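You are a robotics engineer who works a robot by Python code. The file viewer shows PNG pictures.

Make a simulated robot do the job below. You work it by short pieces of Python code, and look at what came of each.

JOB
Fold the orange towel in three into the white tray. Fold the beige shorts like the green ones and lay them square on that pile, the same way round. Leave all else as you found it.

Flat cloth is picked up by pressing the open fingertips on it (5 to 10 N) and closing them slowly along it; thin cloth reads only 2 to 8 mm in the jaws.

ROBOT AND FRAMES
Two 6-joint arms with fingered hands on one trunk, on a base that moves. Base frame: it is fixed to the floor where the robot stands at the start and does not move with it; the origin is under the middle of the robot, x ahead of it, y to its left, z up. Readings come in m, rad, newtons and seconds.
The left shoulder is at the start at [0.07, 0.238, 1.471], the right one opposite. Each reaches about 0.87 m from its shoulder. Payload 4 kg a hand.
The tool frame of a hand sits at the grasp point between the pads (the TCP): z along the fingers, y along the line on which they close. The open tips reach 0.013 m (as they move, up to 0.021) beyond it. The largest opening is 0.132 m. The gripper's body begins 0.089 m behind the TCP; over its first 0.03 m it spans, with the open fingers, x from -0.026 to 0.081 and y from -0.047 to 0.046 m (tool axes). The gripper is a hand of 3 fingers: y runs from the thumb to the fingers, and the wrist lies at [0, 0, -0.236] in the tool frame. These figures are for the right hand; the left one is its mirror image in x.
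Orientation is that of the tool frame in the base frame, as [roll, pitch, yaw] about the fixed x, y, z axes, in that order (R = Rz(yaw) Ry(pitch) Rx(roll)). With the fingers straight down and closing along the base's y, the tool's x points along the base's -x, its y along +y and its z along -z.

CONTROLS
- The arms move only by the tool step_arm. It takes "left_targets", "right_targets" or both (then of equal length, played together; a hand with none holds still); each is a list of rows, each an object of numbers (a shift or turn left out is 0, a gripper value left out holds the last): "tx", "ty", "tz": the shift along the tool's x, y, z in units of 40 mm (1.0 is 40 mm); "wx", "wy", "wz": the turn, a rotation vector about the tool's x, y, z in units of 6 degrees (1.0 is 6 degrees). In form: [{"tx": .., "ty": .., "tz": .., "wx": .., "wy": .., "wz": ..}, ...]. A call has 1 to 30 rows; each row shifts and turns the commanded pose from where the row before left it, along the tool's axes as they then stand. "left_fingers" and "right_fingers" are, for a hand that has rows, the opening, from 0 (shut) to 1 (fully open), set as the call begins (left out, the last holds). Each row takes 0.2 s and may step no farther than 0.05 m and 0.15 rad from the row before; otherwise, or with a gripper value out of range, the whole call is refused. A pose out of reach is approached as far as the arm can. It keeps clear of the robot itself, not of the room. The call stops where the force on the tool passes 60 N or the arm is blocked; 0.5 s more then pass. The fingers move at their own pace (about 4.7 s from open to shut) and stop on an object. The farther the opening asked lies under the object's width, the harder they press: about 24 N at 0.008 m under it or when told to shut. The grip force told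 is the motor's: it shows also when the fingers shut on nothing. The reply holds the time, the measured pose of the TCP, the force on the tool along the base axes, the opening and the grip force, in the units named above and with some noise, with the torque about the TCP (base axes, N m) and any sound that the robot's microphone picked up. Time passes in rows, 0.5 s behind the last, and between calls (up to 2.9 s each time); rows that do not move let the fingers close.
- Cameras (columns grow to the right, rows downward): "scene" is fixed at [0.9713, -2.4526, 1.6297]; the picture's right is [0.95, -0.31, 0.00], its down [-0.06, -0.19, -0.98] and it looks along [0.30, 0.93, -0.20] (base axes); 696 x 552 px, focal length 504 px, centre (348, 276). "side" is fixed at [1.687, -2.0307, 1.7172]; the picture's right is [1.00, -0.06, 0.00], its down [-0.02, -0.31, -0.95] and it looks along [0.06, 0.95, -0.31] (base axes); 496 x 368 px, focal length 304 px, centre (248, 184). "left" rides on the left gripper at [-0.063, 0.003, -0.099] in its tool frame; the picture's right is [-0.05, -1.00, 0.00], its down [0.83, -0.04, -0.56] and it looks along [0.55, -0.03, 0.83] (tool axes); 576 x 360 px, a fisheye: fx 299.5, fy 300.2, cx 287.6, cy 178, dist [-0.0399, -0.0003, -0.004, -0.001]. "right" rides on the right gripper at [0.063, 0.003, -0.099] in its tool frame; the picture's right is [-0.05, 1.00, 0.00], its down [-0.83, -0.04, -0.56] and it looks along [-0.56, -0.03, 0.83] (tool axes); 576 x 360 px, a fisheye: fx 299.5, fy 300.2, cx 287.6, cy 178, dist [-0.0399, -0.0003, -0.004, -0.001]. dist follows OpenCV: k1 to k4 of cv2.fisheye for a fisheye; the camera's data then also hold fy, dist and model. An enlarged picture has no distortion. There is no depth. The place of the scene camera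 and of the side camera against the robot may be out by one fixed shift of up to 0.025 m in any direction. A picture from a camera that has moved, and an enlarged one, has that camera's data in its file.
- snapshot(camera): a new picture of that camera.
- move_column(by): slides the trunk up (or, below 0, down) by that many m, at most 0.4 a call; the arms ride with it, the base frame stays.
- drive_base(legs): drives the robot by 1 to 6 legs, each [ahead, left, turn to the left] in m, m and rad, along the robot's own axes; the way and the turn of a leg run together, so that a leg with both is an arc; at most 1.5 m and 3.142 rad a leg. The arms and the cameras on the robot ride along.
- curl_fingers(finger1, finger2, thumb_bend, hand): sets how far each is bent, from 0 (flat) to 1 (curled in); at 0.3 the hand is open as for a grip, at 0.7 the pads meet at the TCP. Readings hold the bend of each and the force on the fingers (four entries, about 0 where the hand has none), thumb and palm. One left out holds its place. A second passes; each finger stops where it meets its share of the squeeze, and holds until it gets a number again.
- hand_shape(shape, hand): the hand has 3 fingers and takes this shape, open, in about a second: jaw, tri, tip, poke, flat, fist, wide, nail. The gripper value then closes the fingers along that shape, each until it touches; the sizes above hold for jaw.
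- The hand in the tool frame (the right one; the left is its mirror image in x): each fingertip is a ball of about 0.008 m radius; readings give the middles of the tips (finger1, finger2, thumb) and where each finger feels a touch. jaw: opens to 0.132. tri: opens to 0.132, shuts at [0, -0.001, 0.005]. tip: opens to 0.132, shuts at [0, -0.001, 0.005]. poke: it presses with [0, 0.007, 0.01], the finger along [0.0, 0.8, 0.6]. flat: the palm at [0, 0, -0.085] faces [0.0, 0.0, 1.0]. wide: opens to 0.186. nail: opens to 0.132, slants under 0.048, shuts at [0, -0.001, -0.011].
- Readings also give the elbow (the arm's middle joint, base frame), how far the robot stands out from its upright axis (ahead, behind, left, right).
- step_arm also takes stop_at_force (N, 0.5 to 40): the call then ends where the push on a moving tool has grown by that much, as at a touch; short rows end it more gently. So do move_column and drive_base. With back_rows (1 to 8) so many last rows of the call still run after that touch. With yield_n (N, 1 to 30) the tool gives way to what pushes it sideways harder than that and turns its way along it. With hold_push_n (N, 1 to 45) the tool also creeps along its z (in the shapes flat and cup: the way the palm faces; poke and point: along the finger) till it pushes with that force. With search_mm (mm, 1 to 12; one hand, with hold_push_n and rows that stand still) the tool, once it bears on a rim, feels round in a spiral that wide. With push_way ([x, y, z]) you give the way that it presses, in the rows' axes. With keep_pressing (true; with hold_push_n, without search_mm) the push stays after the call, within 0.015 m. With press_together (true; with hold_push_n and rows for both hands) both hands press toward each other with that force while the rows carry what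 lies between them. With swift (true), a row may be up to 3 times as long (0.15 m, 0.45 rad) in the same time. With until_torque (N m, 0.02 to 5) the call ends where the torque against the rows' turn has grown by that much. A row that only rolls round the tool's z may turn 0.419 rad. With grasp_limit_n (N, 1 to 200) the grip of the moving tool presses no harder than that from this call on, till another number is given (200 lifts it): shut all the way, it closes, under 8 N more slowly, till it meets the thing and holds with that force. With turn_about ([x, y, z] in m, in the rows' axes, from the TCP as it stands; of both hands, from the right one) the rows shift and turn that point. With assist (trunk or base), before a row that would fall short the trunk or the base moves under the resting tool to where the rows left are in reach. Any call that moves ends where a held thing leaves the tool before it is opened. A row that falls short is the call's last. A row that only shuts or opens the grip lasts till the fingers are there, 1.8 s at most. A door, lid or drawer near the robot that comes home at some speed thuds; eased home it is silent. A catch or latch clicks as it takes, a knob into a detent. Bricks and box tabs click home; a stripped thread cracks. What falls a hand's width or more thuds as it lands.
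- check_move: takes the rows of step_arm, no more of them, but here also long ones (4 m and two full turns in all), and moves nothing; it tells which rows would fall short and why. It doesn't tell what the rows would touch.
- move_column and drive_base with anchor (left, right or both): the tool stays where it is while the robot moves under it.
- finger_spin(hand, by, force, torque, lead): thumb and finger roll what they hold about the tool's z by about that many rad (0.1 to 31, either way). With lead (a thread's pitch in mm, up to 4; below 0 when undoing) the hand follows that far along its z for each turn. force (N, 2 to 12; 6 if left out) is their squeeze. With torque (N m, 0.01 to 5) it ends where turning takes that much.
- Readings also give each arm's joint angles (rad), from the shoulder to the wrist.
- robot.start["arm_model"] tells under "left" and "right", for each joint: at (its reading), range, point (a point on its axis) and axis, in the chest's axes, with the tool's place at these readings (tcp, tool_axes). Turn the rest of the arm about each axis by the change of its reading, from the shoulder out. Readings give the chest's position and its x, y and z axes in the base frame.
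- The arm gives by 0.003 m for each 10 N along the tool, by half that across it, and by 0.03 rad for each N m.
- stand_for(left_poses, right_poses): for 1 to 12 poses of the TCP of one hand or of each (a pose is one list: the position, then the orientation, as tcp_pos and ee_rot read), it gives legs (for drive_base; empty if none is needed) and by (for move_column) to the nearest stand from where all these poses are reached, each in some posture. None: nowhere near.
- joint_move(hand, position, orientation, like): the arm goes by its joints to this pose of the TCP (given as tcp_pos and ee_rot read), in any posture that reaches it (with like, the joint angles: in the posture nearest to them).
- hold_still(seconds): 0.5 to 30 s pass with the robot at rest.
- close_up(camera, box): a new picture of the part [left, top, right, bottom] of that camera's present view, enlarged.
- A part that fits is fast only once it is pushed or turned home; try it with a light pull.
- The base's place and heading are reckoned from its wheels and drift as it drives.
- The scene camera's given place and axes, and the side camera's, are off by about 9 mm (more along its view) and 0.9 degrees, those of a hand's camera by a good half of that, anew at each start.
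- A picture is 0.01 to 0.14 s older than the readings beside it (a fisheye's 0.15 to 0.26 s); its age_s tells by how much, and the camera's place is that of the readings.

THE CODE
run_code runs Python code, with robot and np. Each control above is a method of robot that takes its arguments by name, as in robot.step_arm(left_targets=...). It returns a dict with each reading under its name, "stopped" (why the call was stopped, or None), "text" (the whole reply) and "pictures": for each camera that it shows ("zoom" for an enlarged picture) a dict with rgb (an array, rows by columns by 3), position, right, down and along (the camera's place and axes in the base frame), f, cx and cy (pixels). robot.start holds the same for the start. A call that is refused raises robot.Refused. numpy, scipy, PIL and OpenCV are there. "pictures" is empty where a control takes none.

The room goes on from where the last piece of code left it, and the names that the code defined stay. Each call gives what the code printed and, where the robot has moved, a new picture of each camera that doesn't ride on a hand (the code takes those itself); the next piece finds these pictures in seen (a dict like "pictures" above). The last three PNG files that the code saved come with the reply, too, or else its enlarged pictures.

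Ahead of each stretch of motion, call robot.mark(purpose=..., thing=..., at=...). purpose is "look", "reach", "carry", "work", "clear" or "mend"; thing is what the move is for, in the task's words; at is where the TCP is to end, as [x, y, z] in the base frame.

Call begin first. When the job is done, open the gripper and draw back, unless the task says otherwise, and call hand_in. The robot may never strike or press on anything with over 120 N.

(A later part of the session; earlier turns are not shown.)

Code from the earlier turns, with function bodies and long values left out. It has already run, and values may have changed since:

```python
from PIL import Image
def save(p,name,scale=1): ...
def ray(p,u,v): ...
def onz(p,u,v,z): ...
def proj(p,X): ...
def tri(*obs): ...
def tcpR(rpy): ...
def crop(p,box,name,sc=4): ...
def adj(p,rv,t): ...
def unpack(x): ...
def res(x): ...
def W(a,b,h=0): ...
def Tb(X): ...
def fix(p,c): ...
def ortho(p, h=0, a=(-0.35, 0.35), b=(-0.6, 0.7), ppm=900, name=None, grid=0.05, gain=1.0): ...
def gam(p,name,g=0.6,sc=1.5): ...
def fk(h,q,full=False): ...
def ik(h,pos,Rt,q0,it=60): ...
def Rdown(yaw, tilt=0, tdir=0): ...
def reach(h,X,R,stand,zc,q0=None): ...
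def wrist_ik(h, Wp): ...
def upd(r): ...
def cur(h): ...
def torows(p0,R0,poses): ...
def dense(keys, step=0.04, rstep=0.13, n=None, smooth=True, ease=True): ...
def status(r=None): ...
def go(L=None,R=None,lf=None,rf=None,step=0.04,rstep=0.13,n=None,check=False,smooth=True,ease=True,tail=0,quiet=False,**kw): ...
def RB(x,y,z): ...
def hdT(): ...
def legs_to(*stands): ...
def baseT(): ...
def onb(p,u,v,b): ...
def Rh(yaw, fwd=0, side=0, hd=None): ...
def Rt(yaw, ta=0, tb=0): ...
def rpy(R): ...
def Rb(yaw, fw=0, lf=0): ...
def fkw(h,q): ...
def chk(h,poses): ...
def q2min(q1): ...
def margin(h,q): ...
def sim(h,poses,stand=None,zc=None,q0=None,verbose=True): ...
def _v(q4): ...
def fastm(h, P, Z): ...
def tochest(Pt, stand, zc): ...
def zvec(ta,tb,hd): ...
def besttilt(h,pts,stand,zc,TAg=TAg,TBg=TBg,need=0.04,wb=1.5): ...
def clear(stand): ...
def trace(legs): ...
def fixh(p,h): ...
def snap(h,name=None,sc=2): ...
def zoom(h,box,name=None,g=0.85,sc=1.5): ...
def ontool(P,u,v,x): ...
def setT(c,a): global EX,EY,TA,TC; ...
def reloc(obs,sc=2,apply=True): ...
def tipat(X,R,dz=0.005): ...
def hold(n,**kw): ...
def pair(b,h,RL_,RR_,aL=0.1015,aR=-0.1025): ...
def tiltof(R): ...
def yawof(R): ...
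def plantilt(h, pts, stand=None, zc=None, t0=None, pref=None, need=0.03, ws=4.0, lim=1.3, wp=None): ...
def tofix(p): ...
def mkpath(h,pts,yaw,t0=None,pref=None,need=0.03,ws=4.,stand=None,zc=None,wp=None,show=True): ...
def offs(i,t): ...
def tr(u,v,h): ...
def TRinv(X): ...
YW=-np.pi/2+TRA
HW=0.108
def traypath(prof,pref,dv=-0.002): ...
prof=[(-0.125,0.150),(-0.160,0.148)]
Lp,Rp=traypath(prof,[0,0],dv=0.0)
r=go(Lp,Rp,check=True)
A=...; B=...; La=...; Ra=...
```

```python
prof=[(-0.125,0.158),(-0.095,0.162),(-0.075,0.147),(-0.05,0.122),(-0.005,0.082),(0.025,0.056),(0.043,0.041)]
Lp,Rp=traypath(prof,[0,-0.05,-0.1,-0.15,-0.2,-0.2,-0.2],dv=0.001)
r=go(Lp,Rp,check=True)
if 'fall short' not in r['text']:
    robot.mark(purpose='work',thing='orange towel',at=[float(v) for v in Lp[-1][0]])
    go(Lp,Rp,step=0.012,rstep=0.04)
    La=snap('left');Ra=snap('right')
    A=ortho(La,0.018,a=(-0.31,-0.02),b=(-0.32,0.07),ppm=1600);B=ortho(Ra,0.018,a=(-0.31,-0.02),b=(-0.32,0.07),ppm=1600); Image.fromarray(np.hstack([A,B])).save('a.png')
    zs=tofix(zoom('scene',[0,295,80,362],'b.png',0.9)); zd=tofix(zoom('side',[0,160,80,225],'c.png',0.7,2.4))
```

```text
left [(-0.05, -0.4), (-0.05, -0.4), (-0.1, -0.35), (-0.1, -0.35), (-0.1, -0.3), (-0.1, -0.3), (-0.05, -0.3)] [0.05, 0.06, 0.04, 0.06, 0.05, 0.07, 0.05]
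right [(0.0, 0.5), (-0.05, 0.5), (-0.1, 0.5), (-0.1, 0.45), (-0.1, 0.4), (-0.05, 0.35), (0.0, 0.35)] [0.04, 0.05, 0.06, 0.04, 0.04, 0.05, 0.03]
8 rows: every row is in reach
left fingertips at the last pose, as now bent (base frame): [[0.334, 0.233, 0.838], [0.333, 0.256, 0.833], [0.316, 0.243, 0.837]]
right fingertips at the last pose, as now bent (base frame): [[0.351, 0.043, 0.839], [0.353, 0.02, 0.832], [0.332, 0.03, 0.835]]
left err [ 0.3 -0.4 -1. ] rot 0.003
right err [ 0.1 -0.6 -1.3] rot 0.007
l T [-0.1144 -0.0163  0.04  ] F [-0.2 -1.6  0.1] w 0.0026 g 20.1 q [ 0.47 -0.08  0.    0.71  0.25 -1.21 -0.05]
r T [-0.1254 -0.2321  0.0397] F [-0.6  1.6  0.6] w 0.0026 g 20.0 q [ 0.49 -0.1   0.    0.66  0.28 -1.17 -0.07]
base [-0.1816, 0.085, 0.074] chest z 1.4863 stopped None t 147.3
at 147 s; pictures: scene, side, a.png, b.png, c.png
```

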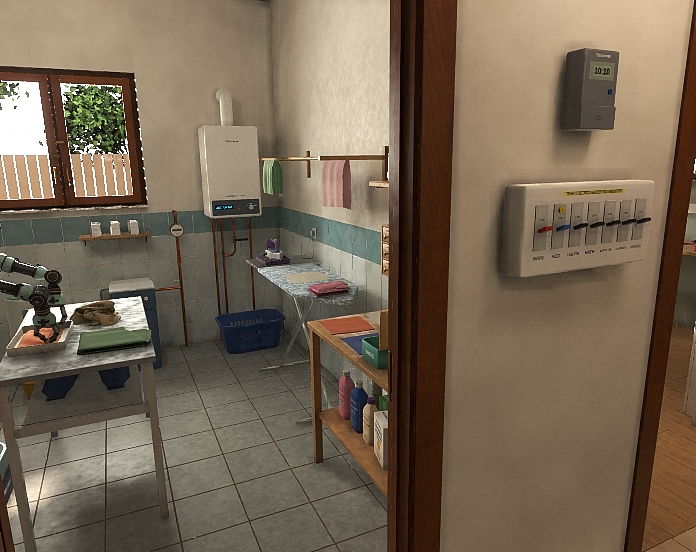

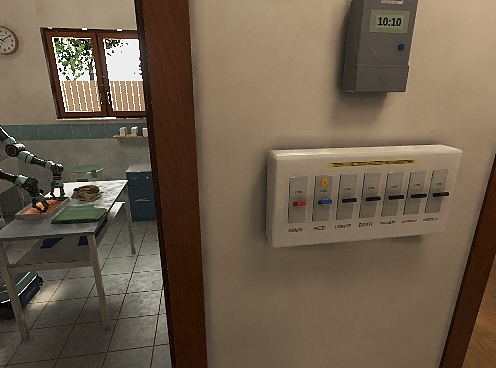

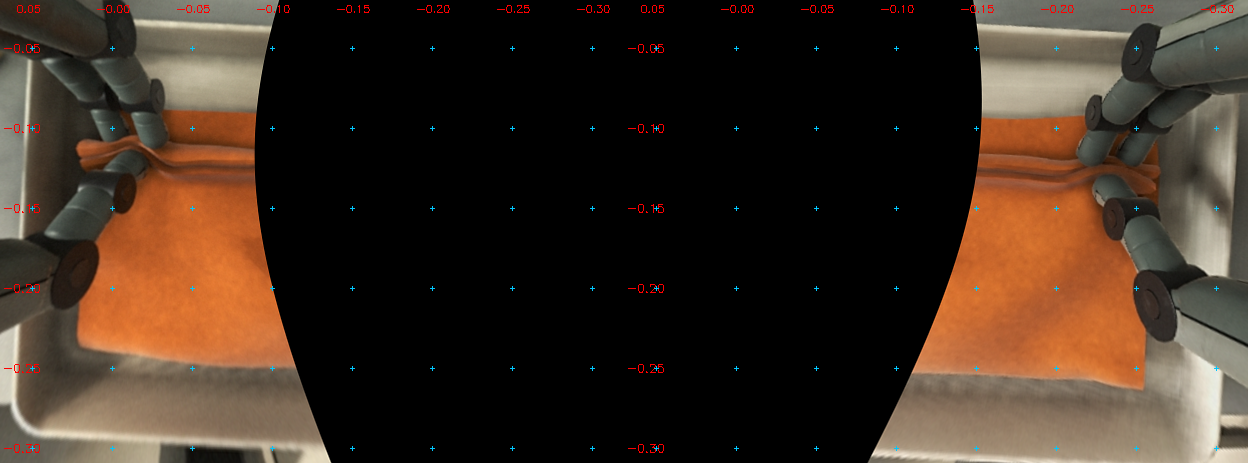

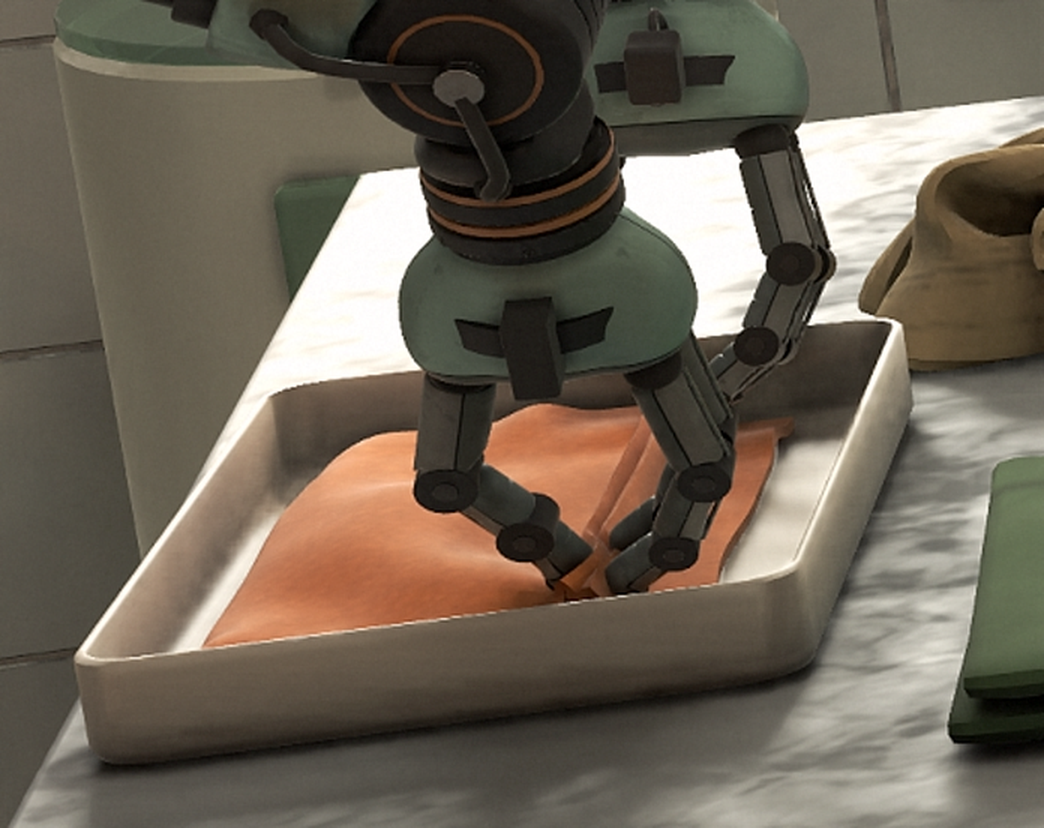

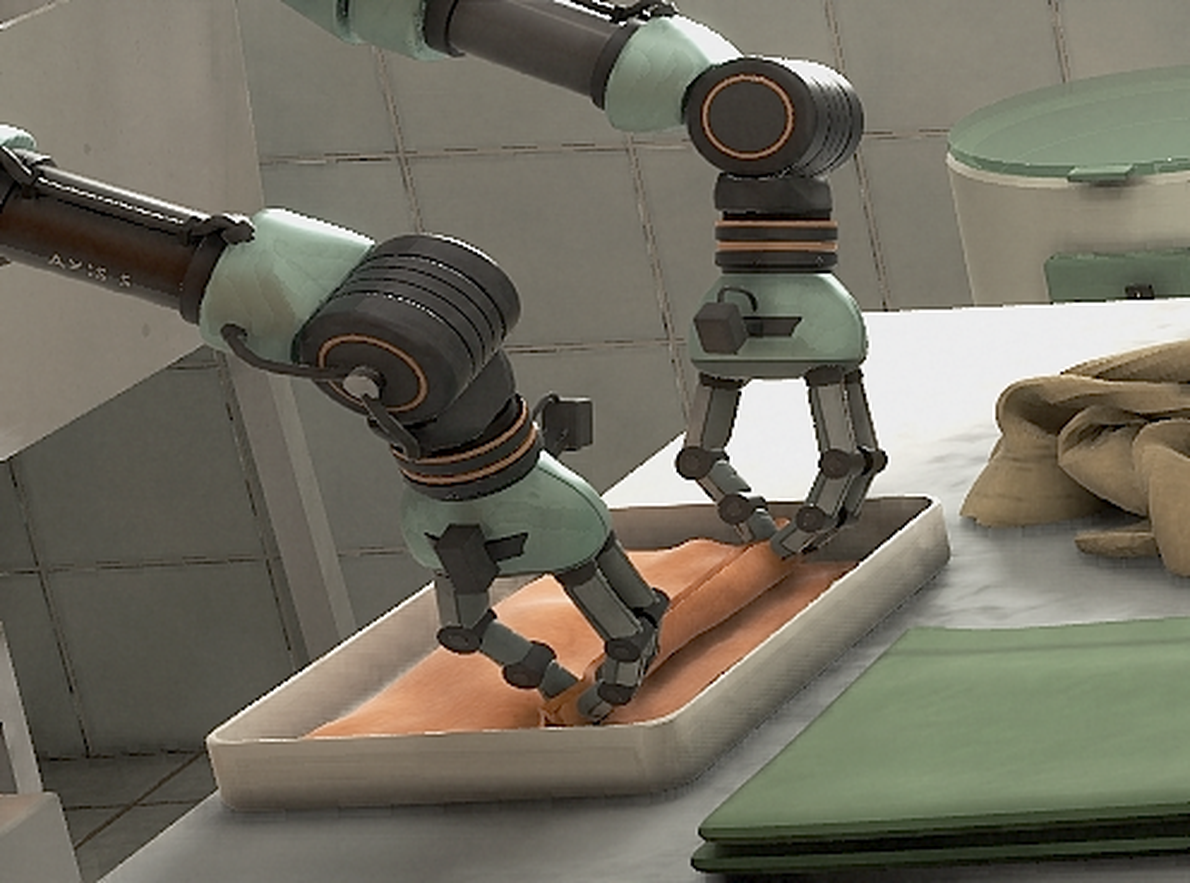

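```python
status()
zl_=zoom('left',[300,0,560,260],'a.png',0.9); zr_=zoom('right',[20,0,280,260],'b.png',0.9)
zs=tofix(zoom('scene',[8,318,68,358],'c.png',0.9))
```

```text
l T [-0.1144 -0.0163  0.04  ] F [-0.2 -1.6  0.1] w 0.0026 g 20.1 q [ 0.47 -0.08  0.    0.71  0.25 -1.21 -0.05]
r T [-0.1254 -0.2321  0.0397] F [-0.6  1.6  0.6] w 0.0026 g 20.0 q [ 0.49 -0.1   0.    0.66  0.28 -1.17 -0.07]
base [-0.1816, 0.085, 0.074] chest z 1.4863 stopped None t 147.3
at 147 s; pictures: a.png, b.png, c.png
```

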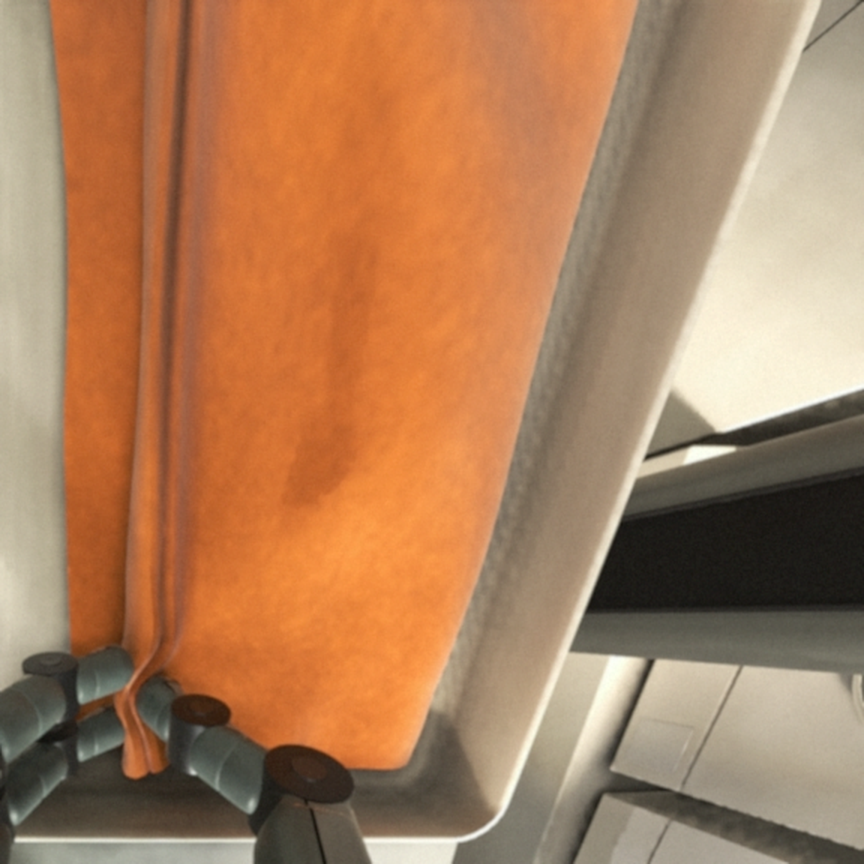

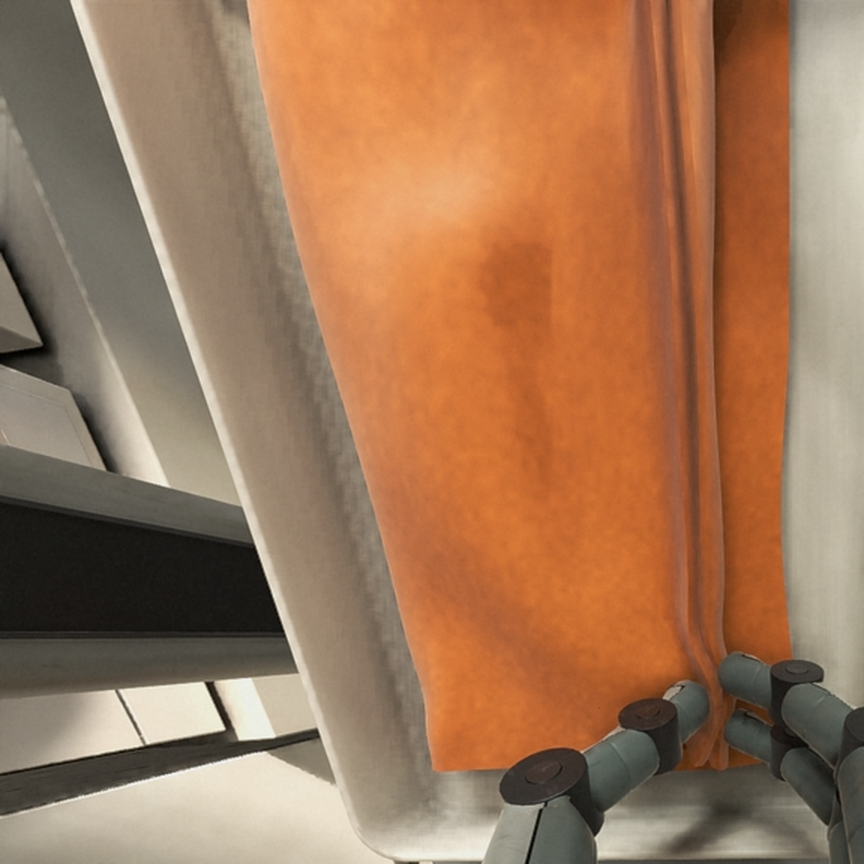

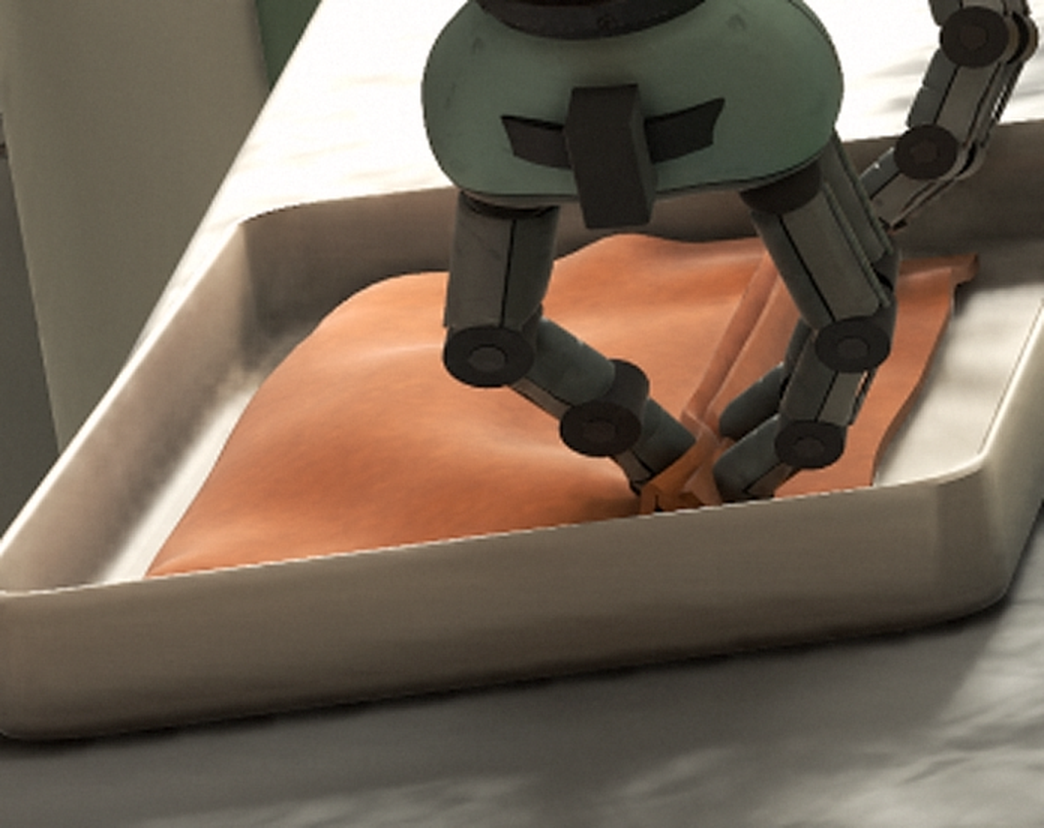

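```python
pl,Rl=cur('left');pr,Rr=cur('right')
Lp=[(W(*tr(0.066,HW+0.001,0.044)),Rt(YW,0.05,-0.25))];Rp=[(W(*tr(0.066,-HW+0.001,0.044)),Rt(YW,0.08,0.30))]
r=go(Lp,Rp,check=True)
if 'fall short' not in r['text']:
    robot.mark(purpose='work',thing='orange towel',at=[float(v) for v in Lp[-1][0]])
    go(Lp,Rp,step=0.006,rstep=0.03)
    La=snap('left');Ra=snap('right')
    A=ortho(La,0.018,a=(-0.31,-0.02),b=(-0.32,0.07),ppm=1600);B=ortho(Ra,0.018,a=(-0.31,-0.02),b=(-0.32,0.07),ppm=1600); Image.fromarray(np.hstack([A,B])).save('a.png')
    zs=tofix(zoom('scene',[8,318,78,358],'b.png',0.9)); zd=tofix(zoom('side',[5,180,75,225],'c.png',0.8,2.4))
```

```text
2 rows: every row is in reach
left fingertips at the last pose, as now bent (base frame): [[0.357, 0.235, 0.842], [0.356, 0.259, 0.838], [0.339, 0.246, 0.84]]
right fingertips at the last pose, as now bent (base frame): [[0.373, 0.045, 0.844], [0.376, 0.022, 0.838], [0.355, 0.032, 0.839]]
left err [-0.5 -0.1  0.2] rot 0.006
right err [ 0.3 -0.1 -0. ] rot 0.005
l T [-0.0921 -0.017   0.0442] F [-0.2 -1.7 -0.1] w 0.0026 g 20.1 q [ 0.46 -0.1   0.    0.74  0.17 -1.14 -0.01]
r T [-0.1021 -0.2329  0.044 ] F [-0.3  1.8  0.3] w 0.0023 g 19.7 q [ 0.48 -0.12  0.    0.69  0.22 -1.1  -0.04]
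base [-0.1816, 0.0851, 0.076] chest z 1.4863 stopped None t 148.8
at 149 s; pictures: scene, side, a.png, b.png, c.png
```

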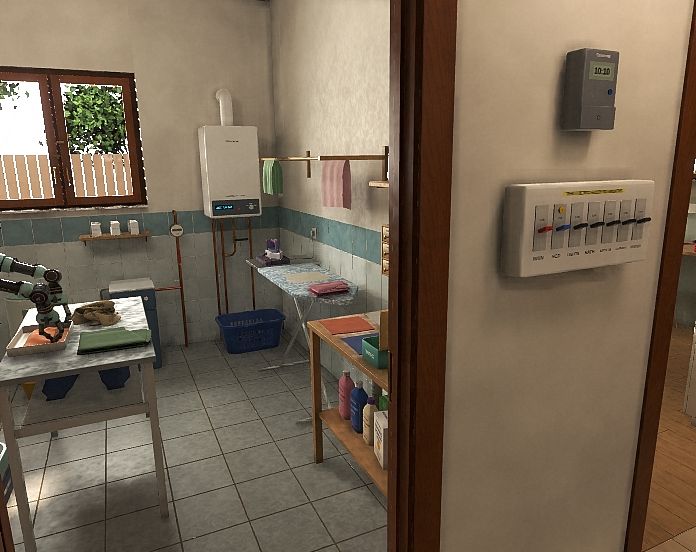

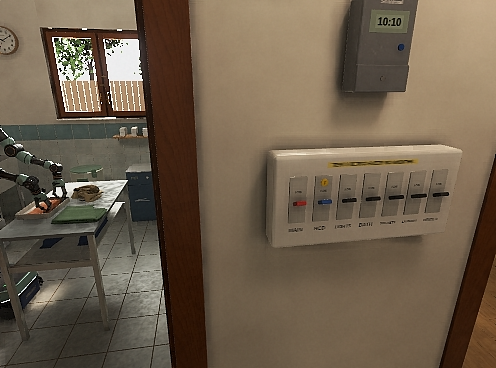

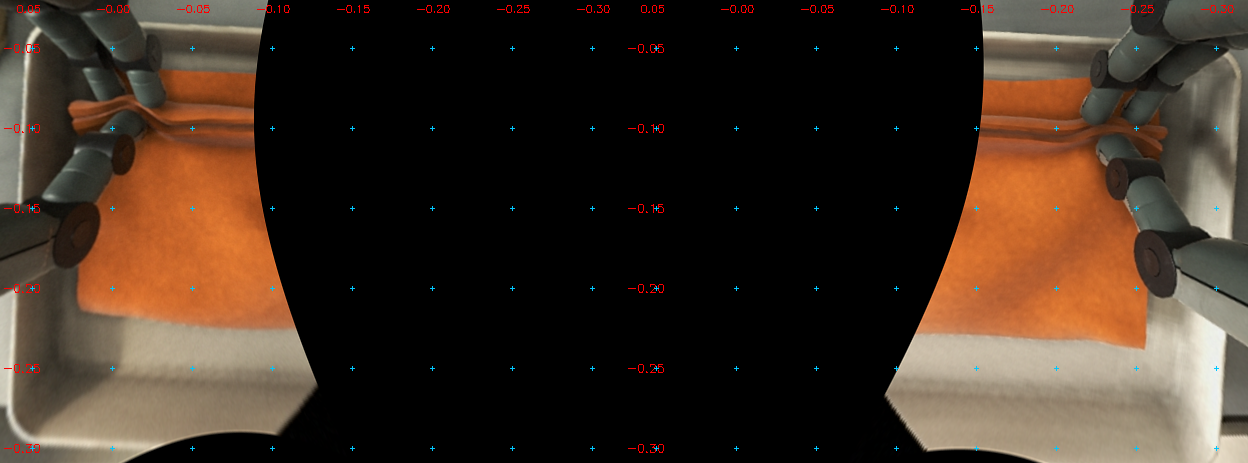

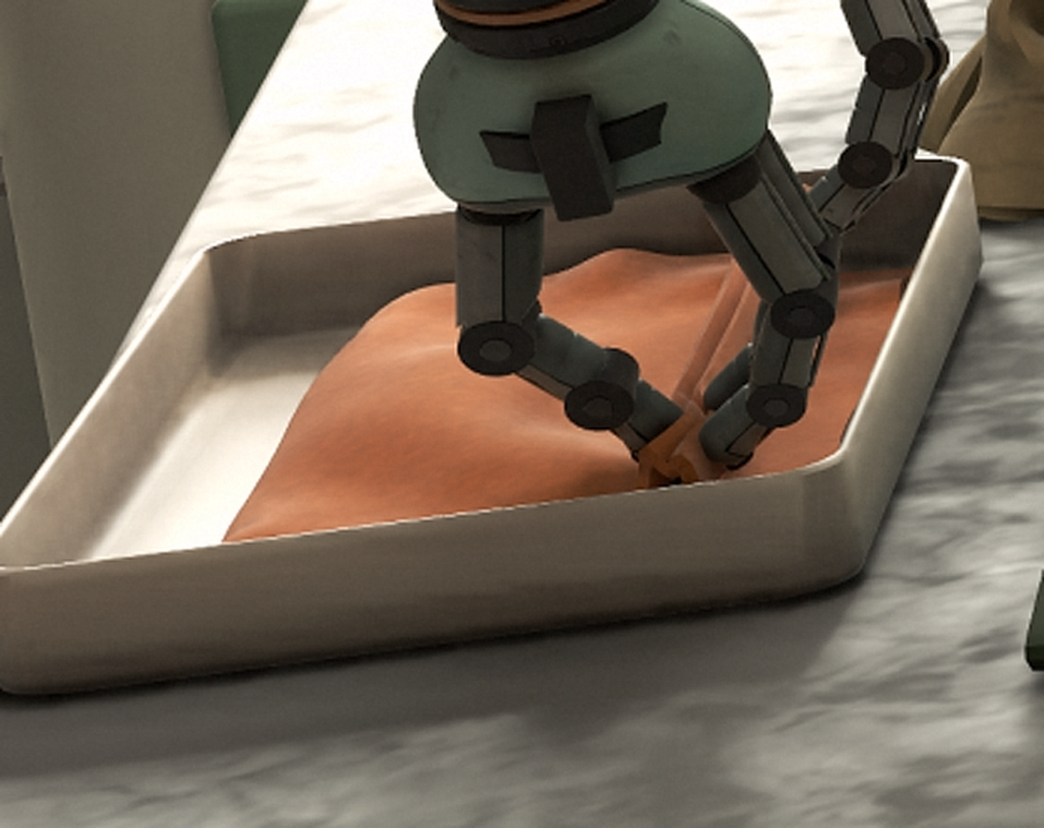

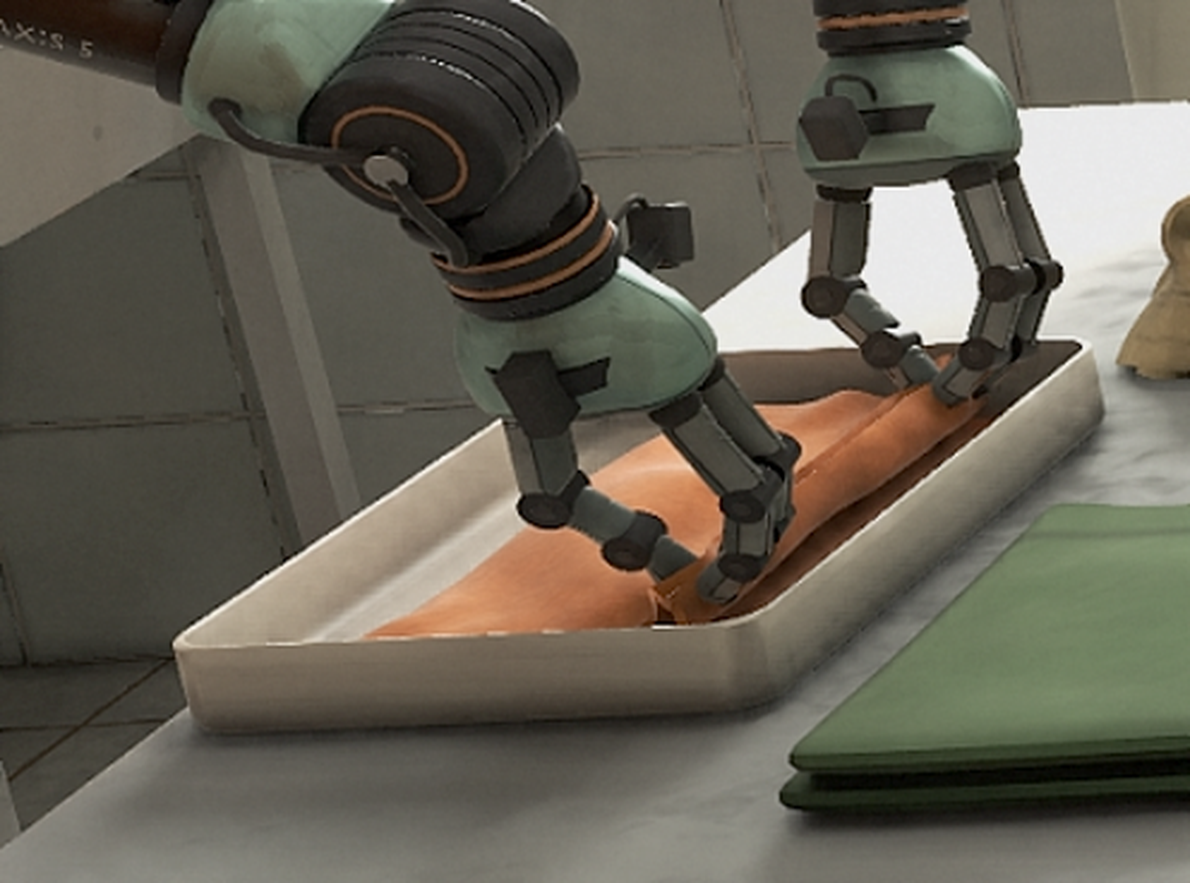

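```python
bt=baseT(); print(bt)
prof=[(-0.07,0.165),(-0.07,0.148),(-0.03,0.147),(0.02,0.125),(0.055,0.085),(0.07,0.042)]
for back in (0,0.08,0.12,0.15):
  for zc in (1.486,1.42,1.36):
    st=(bt[0]-back,bt[1]+0.05*back+0.002,bt[2])
    t,m=plantilt('right',[tr(u,-HW,hh) for u,hh in prof],st,zc,pref=(0,0.1),need=0.02)
    print(back,zc,[tuple(float(x) for x in k) for k in t])
```

```text
[-0.6372 -0.1063 -0.0607]
0 1.486 [(0.0, 0.45), (0.0, 0.45), (0.0, 0.45), (0.0, 0.4), (0.05, 0.35), (0.1, 0.3)]
0 1.42 [(0.0, 0.5), (0.0, 0.5), (0.0, 0.45), (0.0, 0.4), (0.0, 0.35), (0.0, 0.3)]
0 1.36 [(0.1, 0.55), (0.1, 0.5), (0.05, 0.5), (0.0, 0.45), (-0.05, 0.35), (-0.05, 0.3)]
0.08 1.486 [(0.1, 0.4), (0.1, 0.4), (0.15, 0.4), (0.25, 0.35), (0.4, 0.3), (0.65, 0.2)]
0.08 1.42 [(0.05, 0.45), (0.05, 0.45), (0.05, 0.4), (0.1, 0.3), (0.15, 0.25), (0.25, 0.2)]
0.08 1.36 [(0.05, 0.5), (0.0, 0.45), (0.0, 0.4), (0.0, 0.3), (0.0, 0.25), (0.05, 0.2)]
0.12 1.486 [(-0.05, 0.35), (0.0, 0.35), (0.1, 0.3), (0.25, 0.25), (0.5, 0.2), (0.75, 0.15)]
0.12 1.42 [(-0.1, 0.35), (-0.1, 0.35), (0.0, 0.25), (0.1, 0.2), (0.25, 0.15), (0.45, 0.15)]
0.12 1.36 [(0.0, 0.4), (0.0, 0.4), (0.05, 0.3), (0.1, 0.25), (0.15, 0.2), (0.25, 0.2)]
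0.15 1.486 [(0.0, 0.25), (0.05, 0.3), (0.2, 0.25), (0.45, 0.2), (0.8, 0.15), (0.75, 0.15)]
0.15 1.42 [(-0.05, 0.25), (-0.05, 0.25), (0.1, 0.2), (0.25, 0.15), (0.45, 0.15), (0.8, 0.15)]
0.15 1.36 [(-0.05, 0.25), (-0.05, 0.25), (0.05, 0.2), (0.15, 0.15), (0.25, 0.15), (0.4, 0.15)]
at 149 s; pictures: none, as the robot has not moved
```

```python
prof=[(0.05,0.085),(0.01,0.132),(-0.035,0.158),(-0.062,0.163)]
Lp,Rp=traypath(prof,[0.05,0,-0.05,-0.05],dv=0.001)
r=go(Lp,Rp,check=True)
if 'fall short' not in r['text']:
    robot.mark(purpose='mend',thing='orange towel',at=[float(v) for v in Lp[-1][0]])
    go(Lp,Rp,step=0.014,rstep=0.05)
    La=snap('left');Ra=snap('right')
    A=ortho(La,0.008,a=(-0.31,-0.02),b=(-0.32,0.07),ppm=1600);B=ortho(Ra,0.008,a=(-0.31,-0.02),b=(-0.32,0.07),ppm=1600); Image.fromarray(np.hstack([A,B])).save('a.png')
    zs=tofix(zoom('scene',[0,295,80,362],'b.png',0.9)); zd=tofix(zoom('side',[0,160,80,225],'c.png',0.7,2.4))
```

```text
left [(0.05, -0.25), (0.0, -0.3), (-0.05, -0.35), (-0.05, -0.35)] [0.03, 0.03, 0.05, 0.03]
right [(0.0, 0.35), (-0.05, 0.4), (-0.05, 0.45), (-0.05, 0.5)] [0.05, 0.03, 0.04, 0.06]
6 rows: every row is in reach
left fingertips at the last pose, as now bent (base frame): [[0.23, 0.224, 0.961], [0.229, 0.247, 0.955], [0.212, 0.234, 0.959]]
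right fingertips at the last pose, as now bent (base frame): [[0.246, 0.035, 0.964], [0.247, 0.013, 0.953], [0.227, 0.022, 0.96]]
left err [ 0.4 -0.5 -0.3] rot 0.002
right err [-0.1 -0.2  0.4] rot 0.006
l T [-0.2191 -0.0111  0.1627] F [-0.3 -1.4  0.1] w 0.0026 g 19.9 q [-0.   -0.12  0.    1.72  0.23 -1.74  0.05]
r T [-0.2304 -0.2264  0.1634] F [-0.1  1.5  0.1] w 0.0023 g 20.1 q [ 0.03 -0.09  0.    1.64  0.41 -1.74  0.06]
base [-0.1816, 0.0851, 0.076] chest z 1.4863 stopped None t 152.6
at 153 s; pictures: scene, side, a.png, b.png, c.png
```

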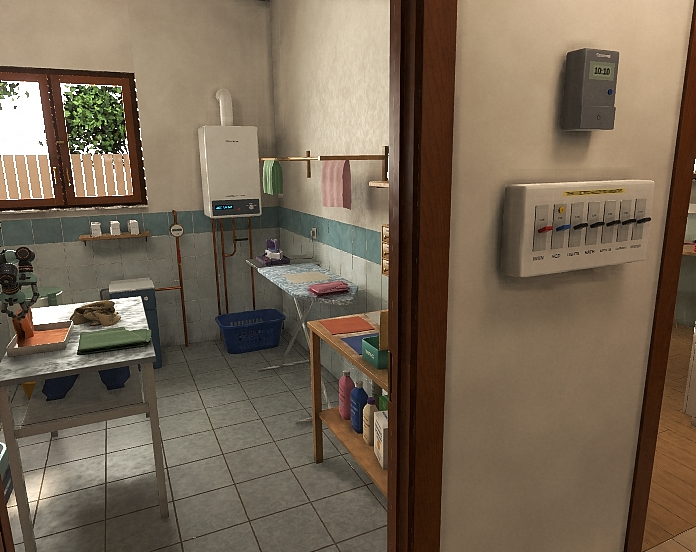

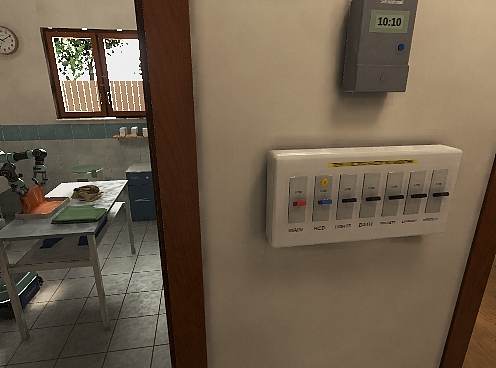

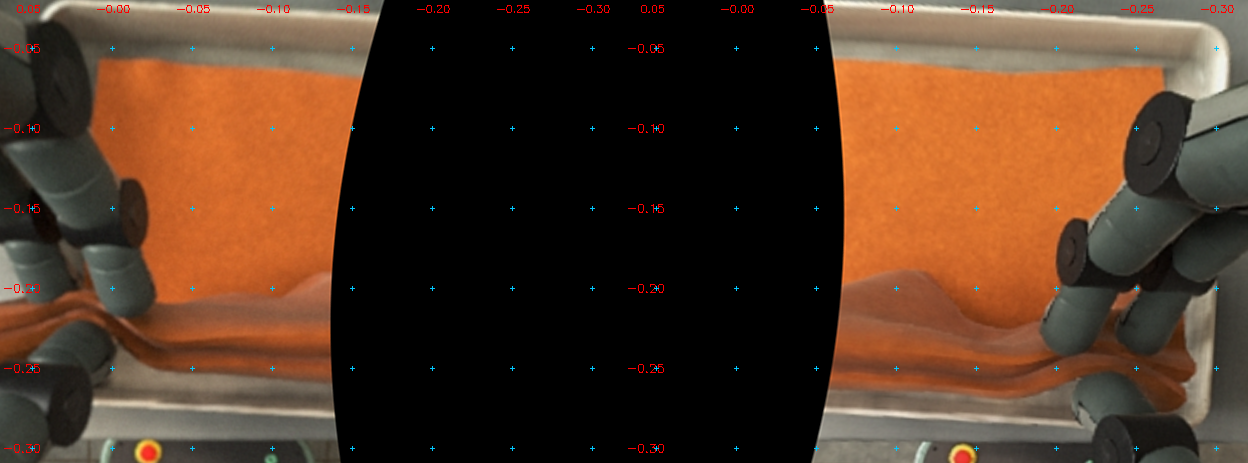

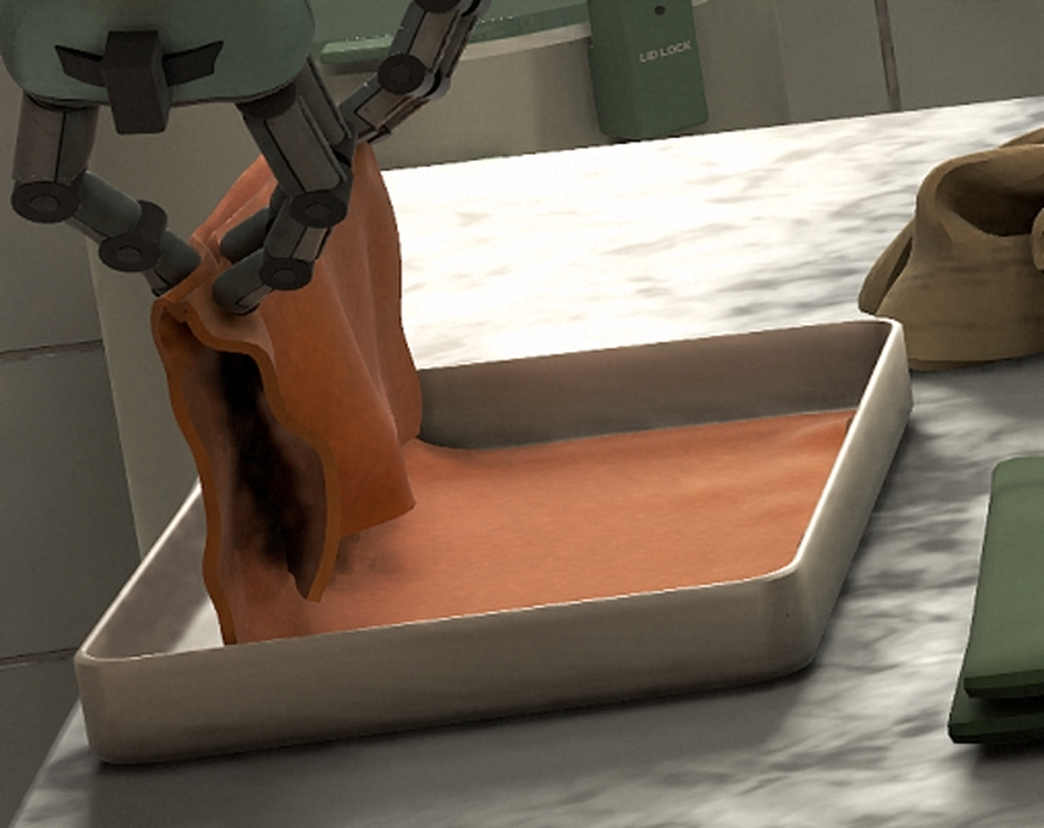

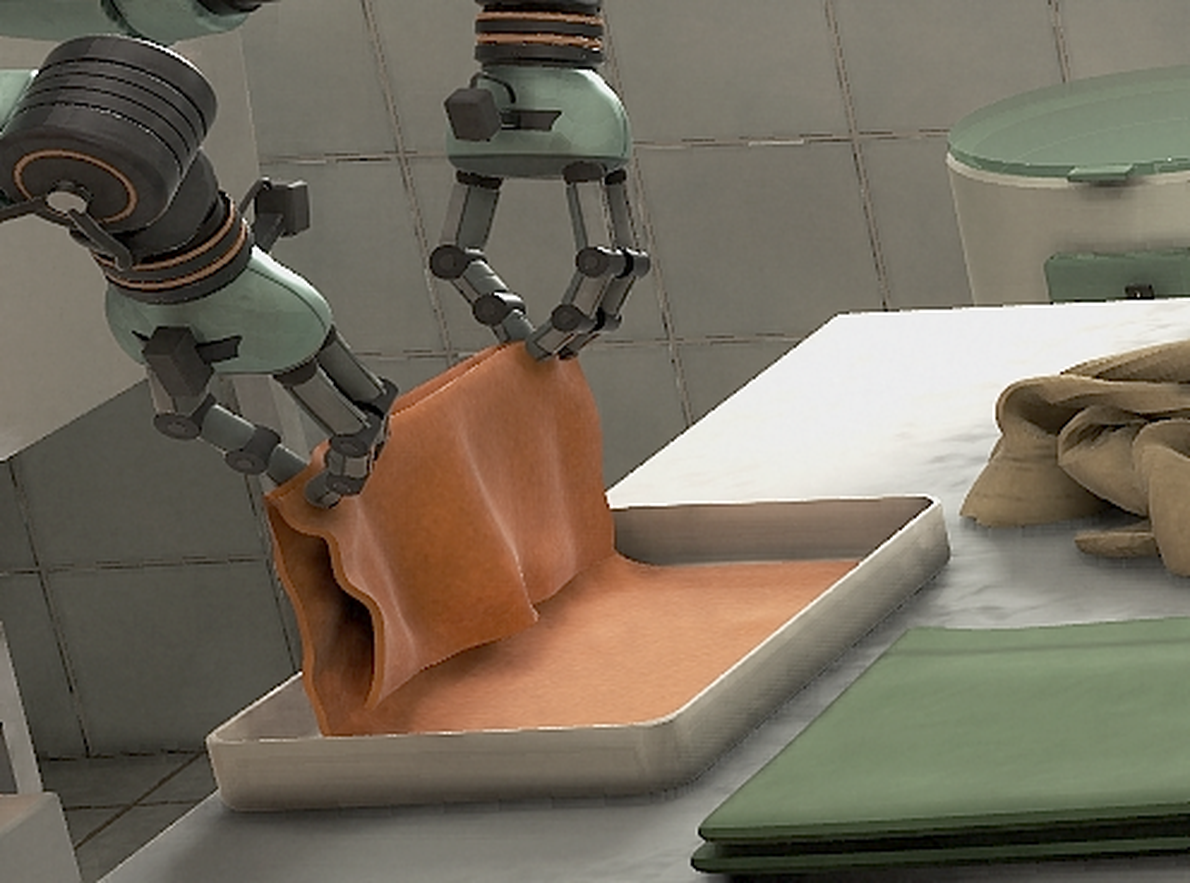

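```python
robot.mark(purpose='mend',thing='orange towel',at=[float(v) for v in cur('left')[0]])
r=upd(robot.drive_base(legs=[[-0.16,0.012,0.0]],anchor='both')); status(); print(baseT())
if not r['stopped']:
    r=upd(robot.move_column(by=-0.10,anchor='both')); status()
La=snap('left','a.png');Ra=snap('right','b.png')
```

```text
l T [-0.2198 -0.0084  0.1622] F [-0.4 -1.4 -0.1] w 0.0026 g 19.6 q [ 0.54 -0.09  0.    0.99  0.27 -1.54  0.05]
r T [-0.2302 -0.2243  0.1629] F [-0.3  1.8  0.3] w 0.0023 g 20.3 q [ 0.61 -0.03  0.    0.84  0.47 -1.53 -0.03]
base [-0.3429, 0.0841, 0.077] chest z 1.4863 stopped None t 157.2
[-0.7971 -0.0853 -0.0597]
l T [-0.2205 -0.0081  0.1629] F [ 0.4 -1.6 -0.2] w 0.0026 g 19.6 q [ 0.55 -0.11  0.    1.3   0.27 -1.84  0.14]
r T [-0.2307 -0.2236  0.1635] F [-0.2  1.5  0.1] w 0.0023 g 20.1 q [ 0.59 -0.04  0.    1.2   0.48 -1.82  0.13]
base [-0.3429, 0.0841, 0.077] chest z 1.3857 stopped None t 159.2
at 159 s; pictures: scene, side, a.png, b.png
```

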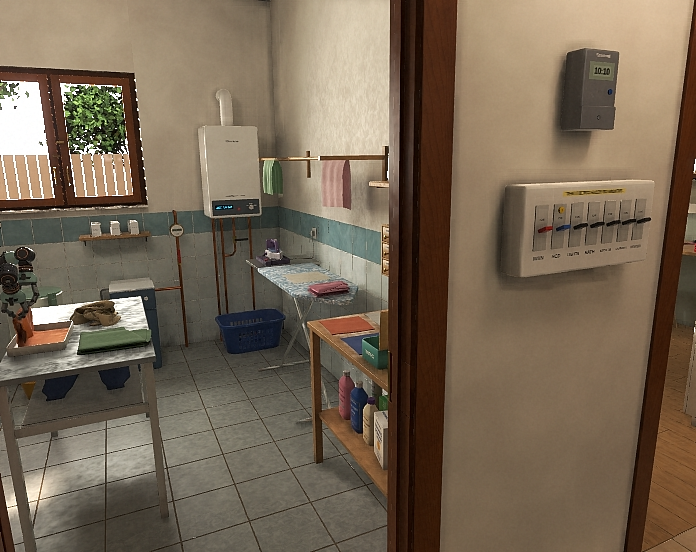

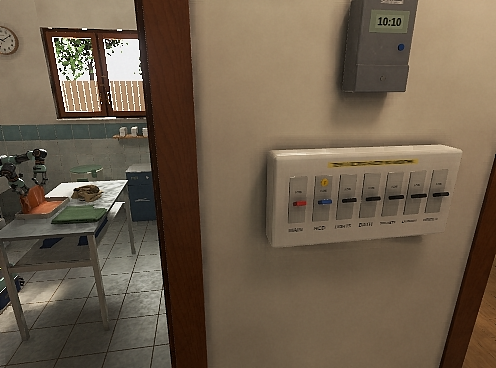

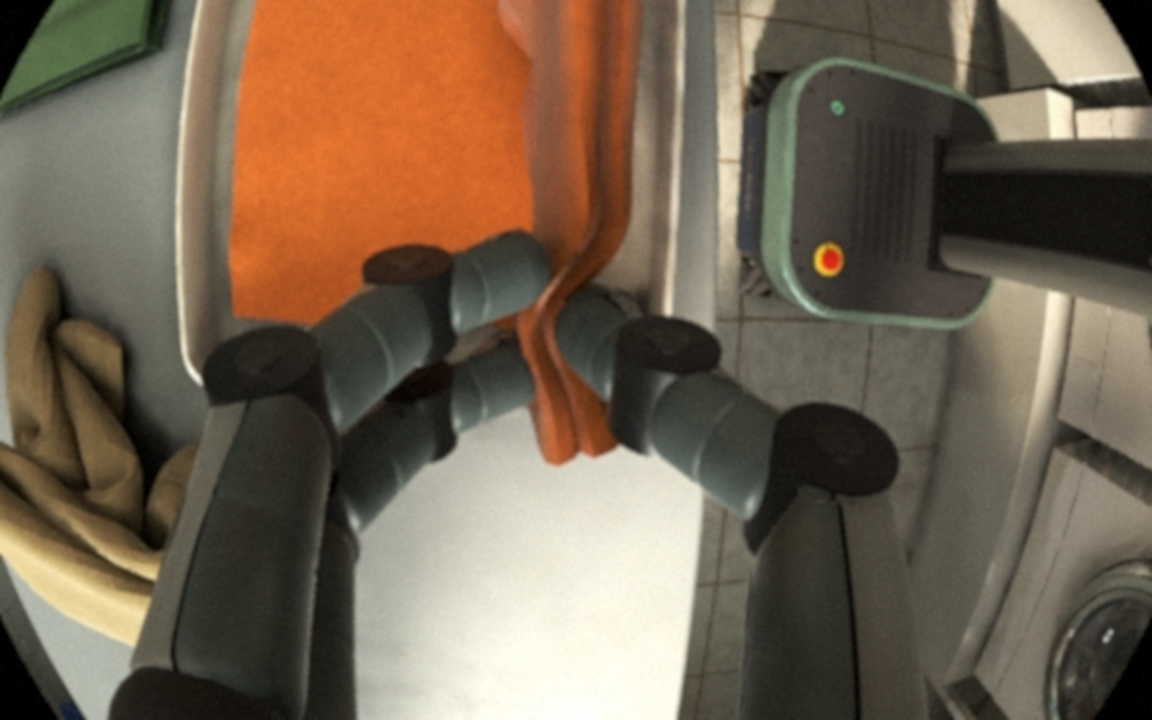

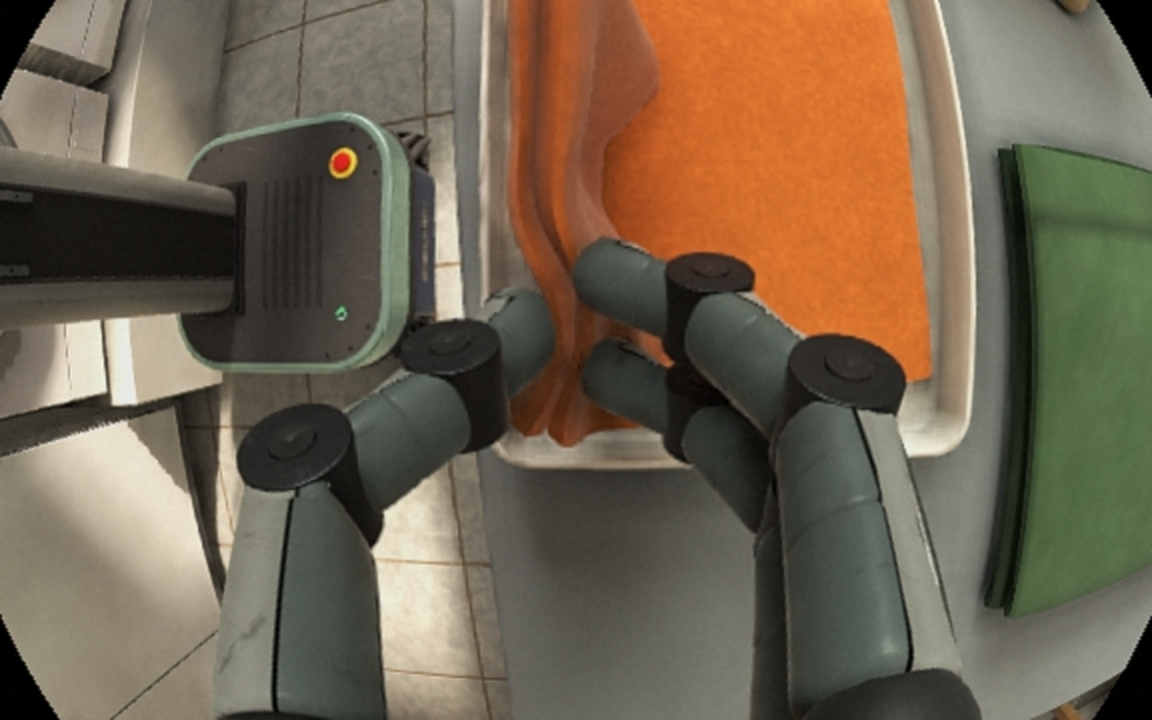

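```python
for n,p,uv in [('R near',Ra,(483,100)),('R near',Ra,(484,280)),('R -b',Ra,(560,468)),('R -b',Ra,(670,467)),('R far',Ra,(974,300)),('L near',La,(678,100)),('L far',La,(179,230))]:
    print(n,TRinv(Tb(onz(p,uv[0]/2,uv[1]/2,0.84))).round(4))
print('hem',TRinv(Tb(onz(Ra,931/2,377/2,0.808))).round(3),TRinv(Tb(onz(La,234/2,316/2,0.808))).round(3))
def traypath(prof,pref,dv=0.001,side=0.1,need=0.02,hw=None):
    hw=hw or HW
    Lp=mkpath('left',[tr(u,hw+dv,hh) for u,hh in prof],YW,pref=[(p,-side) for p in pref],need=need,ws=1.5); Rp=mkpath('right',[tr(u,-hw+dv,hh) for u,hh in prof],YW,pref=[(p,side) for p in pref],need=need,ws=1.5); return Lp,Rp
prof=[(-0.11,0.160),(-0.142,0.156),(-0.11,0.162),(-0.075,0.166)]
Lp,Rp=traypath(prof,[0,0,-0.05,-0.1],dv=0.003,hw=0.107)
r=go(Lp,Rp,check=True)
if 'fall short' not in r['text']:
    robot.mark(purpose='mend',thing='orange towel',at=[float(v) for v in Lp[-1][0]])
    go(Lp,Rp,step=0.012,rstep=0.05)
    La=snap('left');Ra=snap('right')
    A=ortho(La,0.008,a=(-0.31,-0.02),b=(-0.32,0.07),ppm=1600);B=ortho(Ra,0.008,a=(-0.31,-0.02),b=(-0.32,0.07),ppm=1600); Image.fromarray(np.hstack([A,B])).save('a.png')
    zs=tofix(zoom('scene',[0,295,80,362],'b.png',0.9)); zd=tofix(zoom('side',[0,160,80,225],'c.png',0.7,2.4))
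```

```text
R near [-0.1101 -0.0062]
R near [-0.1102 -0.0868]
R -b [-0.0798 -0.1683]
R -b [-0.0324 -0.1681]
R far [ 0.1159 -0.0963]
L near [-0.1104  0.0387]
L far [0.108  0.0928]
hem [ 0.109 -0.136] [0.096 0.138]
left [(-0.05, -0.35), (-0.05, -0.4), (-0.1, -0.3), (-0.1, -0.2)] [0.03, 0.04, 0.03, 0.06]
right [(-0.05, 0.35), (-0.05, 0.4), (-0.1, 0.3), (-0.1, 0.2)] [0.04, 0.03, 0.03, 0.06]
5 rows: every row is in reach
left fingertips at the last pose, as now bent (base frame): [[0.216, 0.224, 0.962], [0.215, 0.248, 0.958], [0.198, 0.235, 0.963]]
right fingertips at the last pose, as now bent (base frame): [[0.231, 0.036, 0.963], [0.234, 0.012, 0.959], [0.213, 0.022, 0.962]]
left err [ 0.3 -0.6 -0.1] rot 0.007
right err [ 0.2 -1.  -0.3] rot 0.003
l T [-0.2322 -0.0096  0.1659] F [ 0.1 -1.2 -0.2] w 0.0026 g 20.8 q [ 0.57 -0.19  0.    1.27  0.06 -1.92  0.13]
r T [-0.243  -0.2237  0.1657] F [-0.4  1.3  0. ] w 0.0026 g 19.4 q [ 0.6  -0.19  0.    1.24  0.06 -1.93  0.13]
base [-0.3429, 0.0841, 0.077] chest z 1.386 stopped None t 162.7
at 163 s; pictures: scene, side, a.png, b.png, c.png
```

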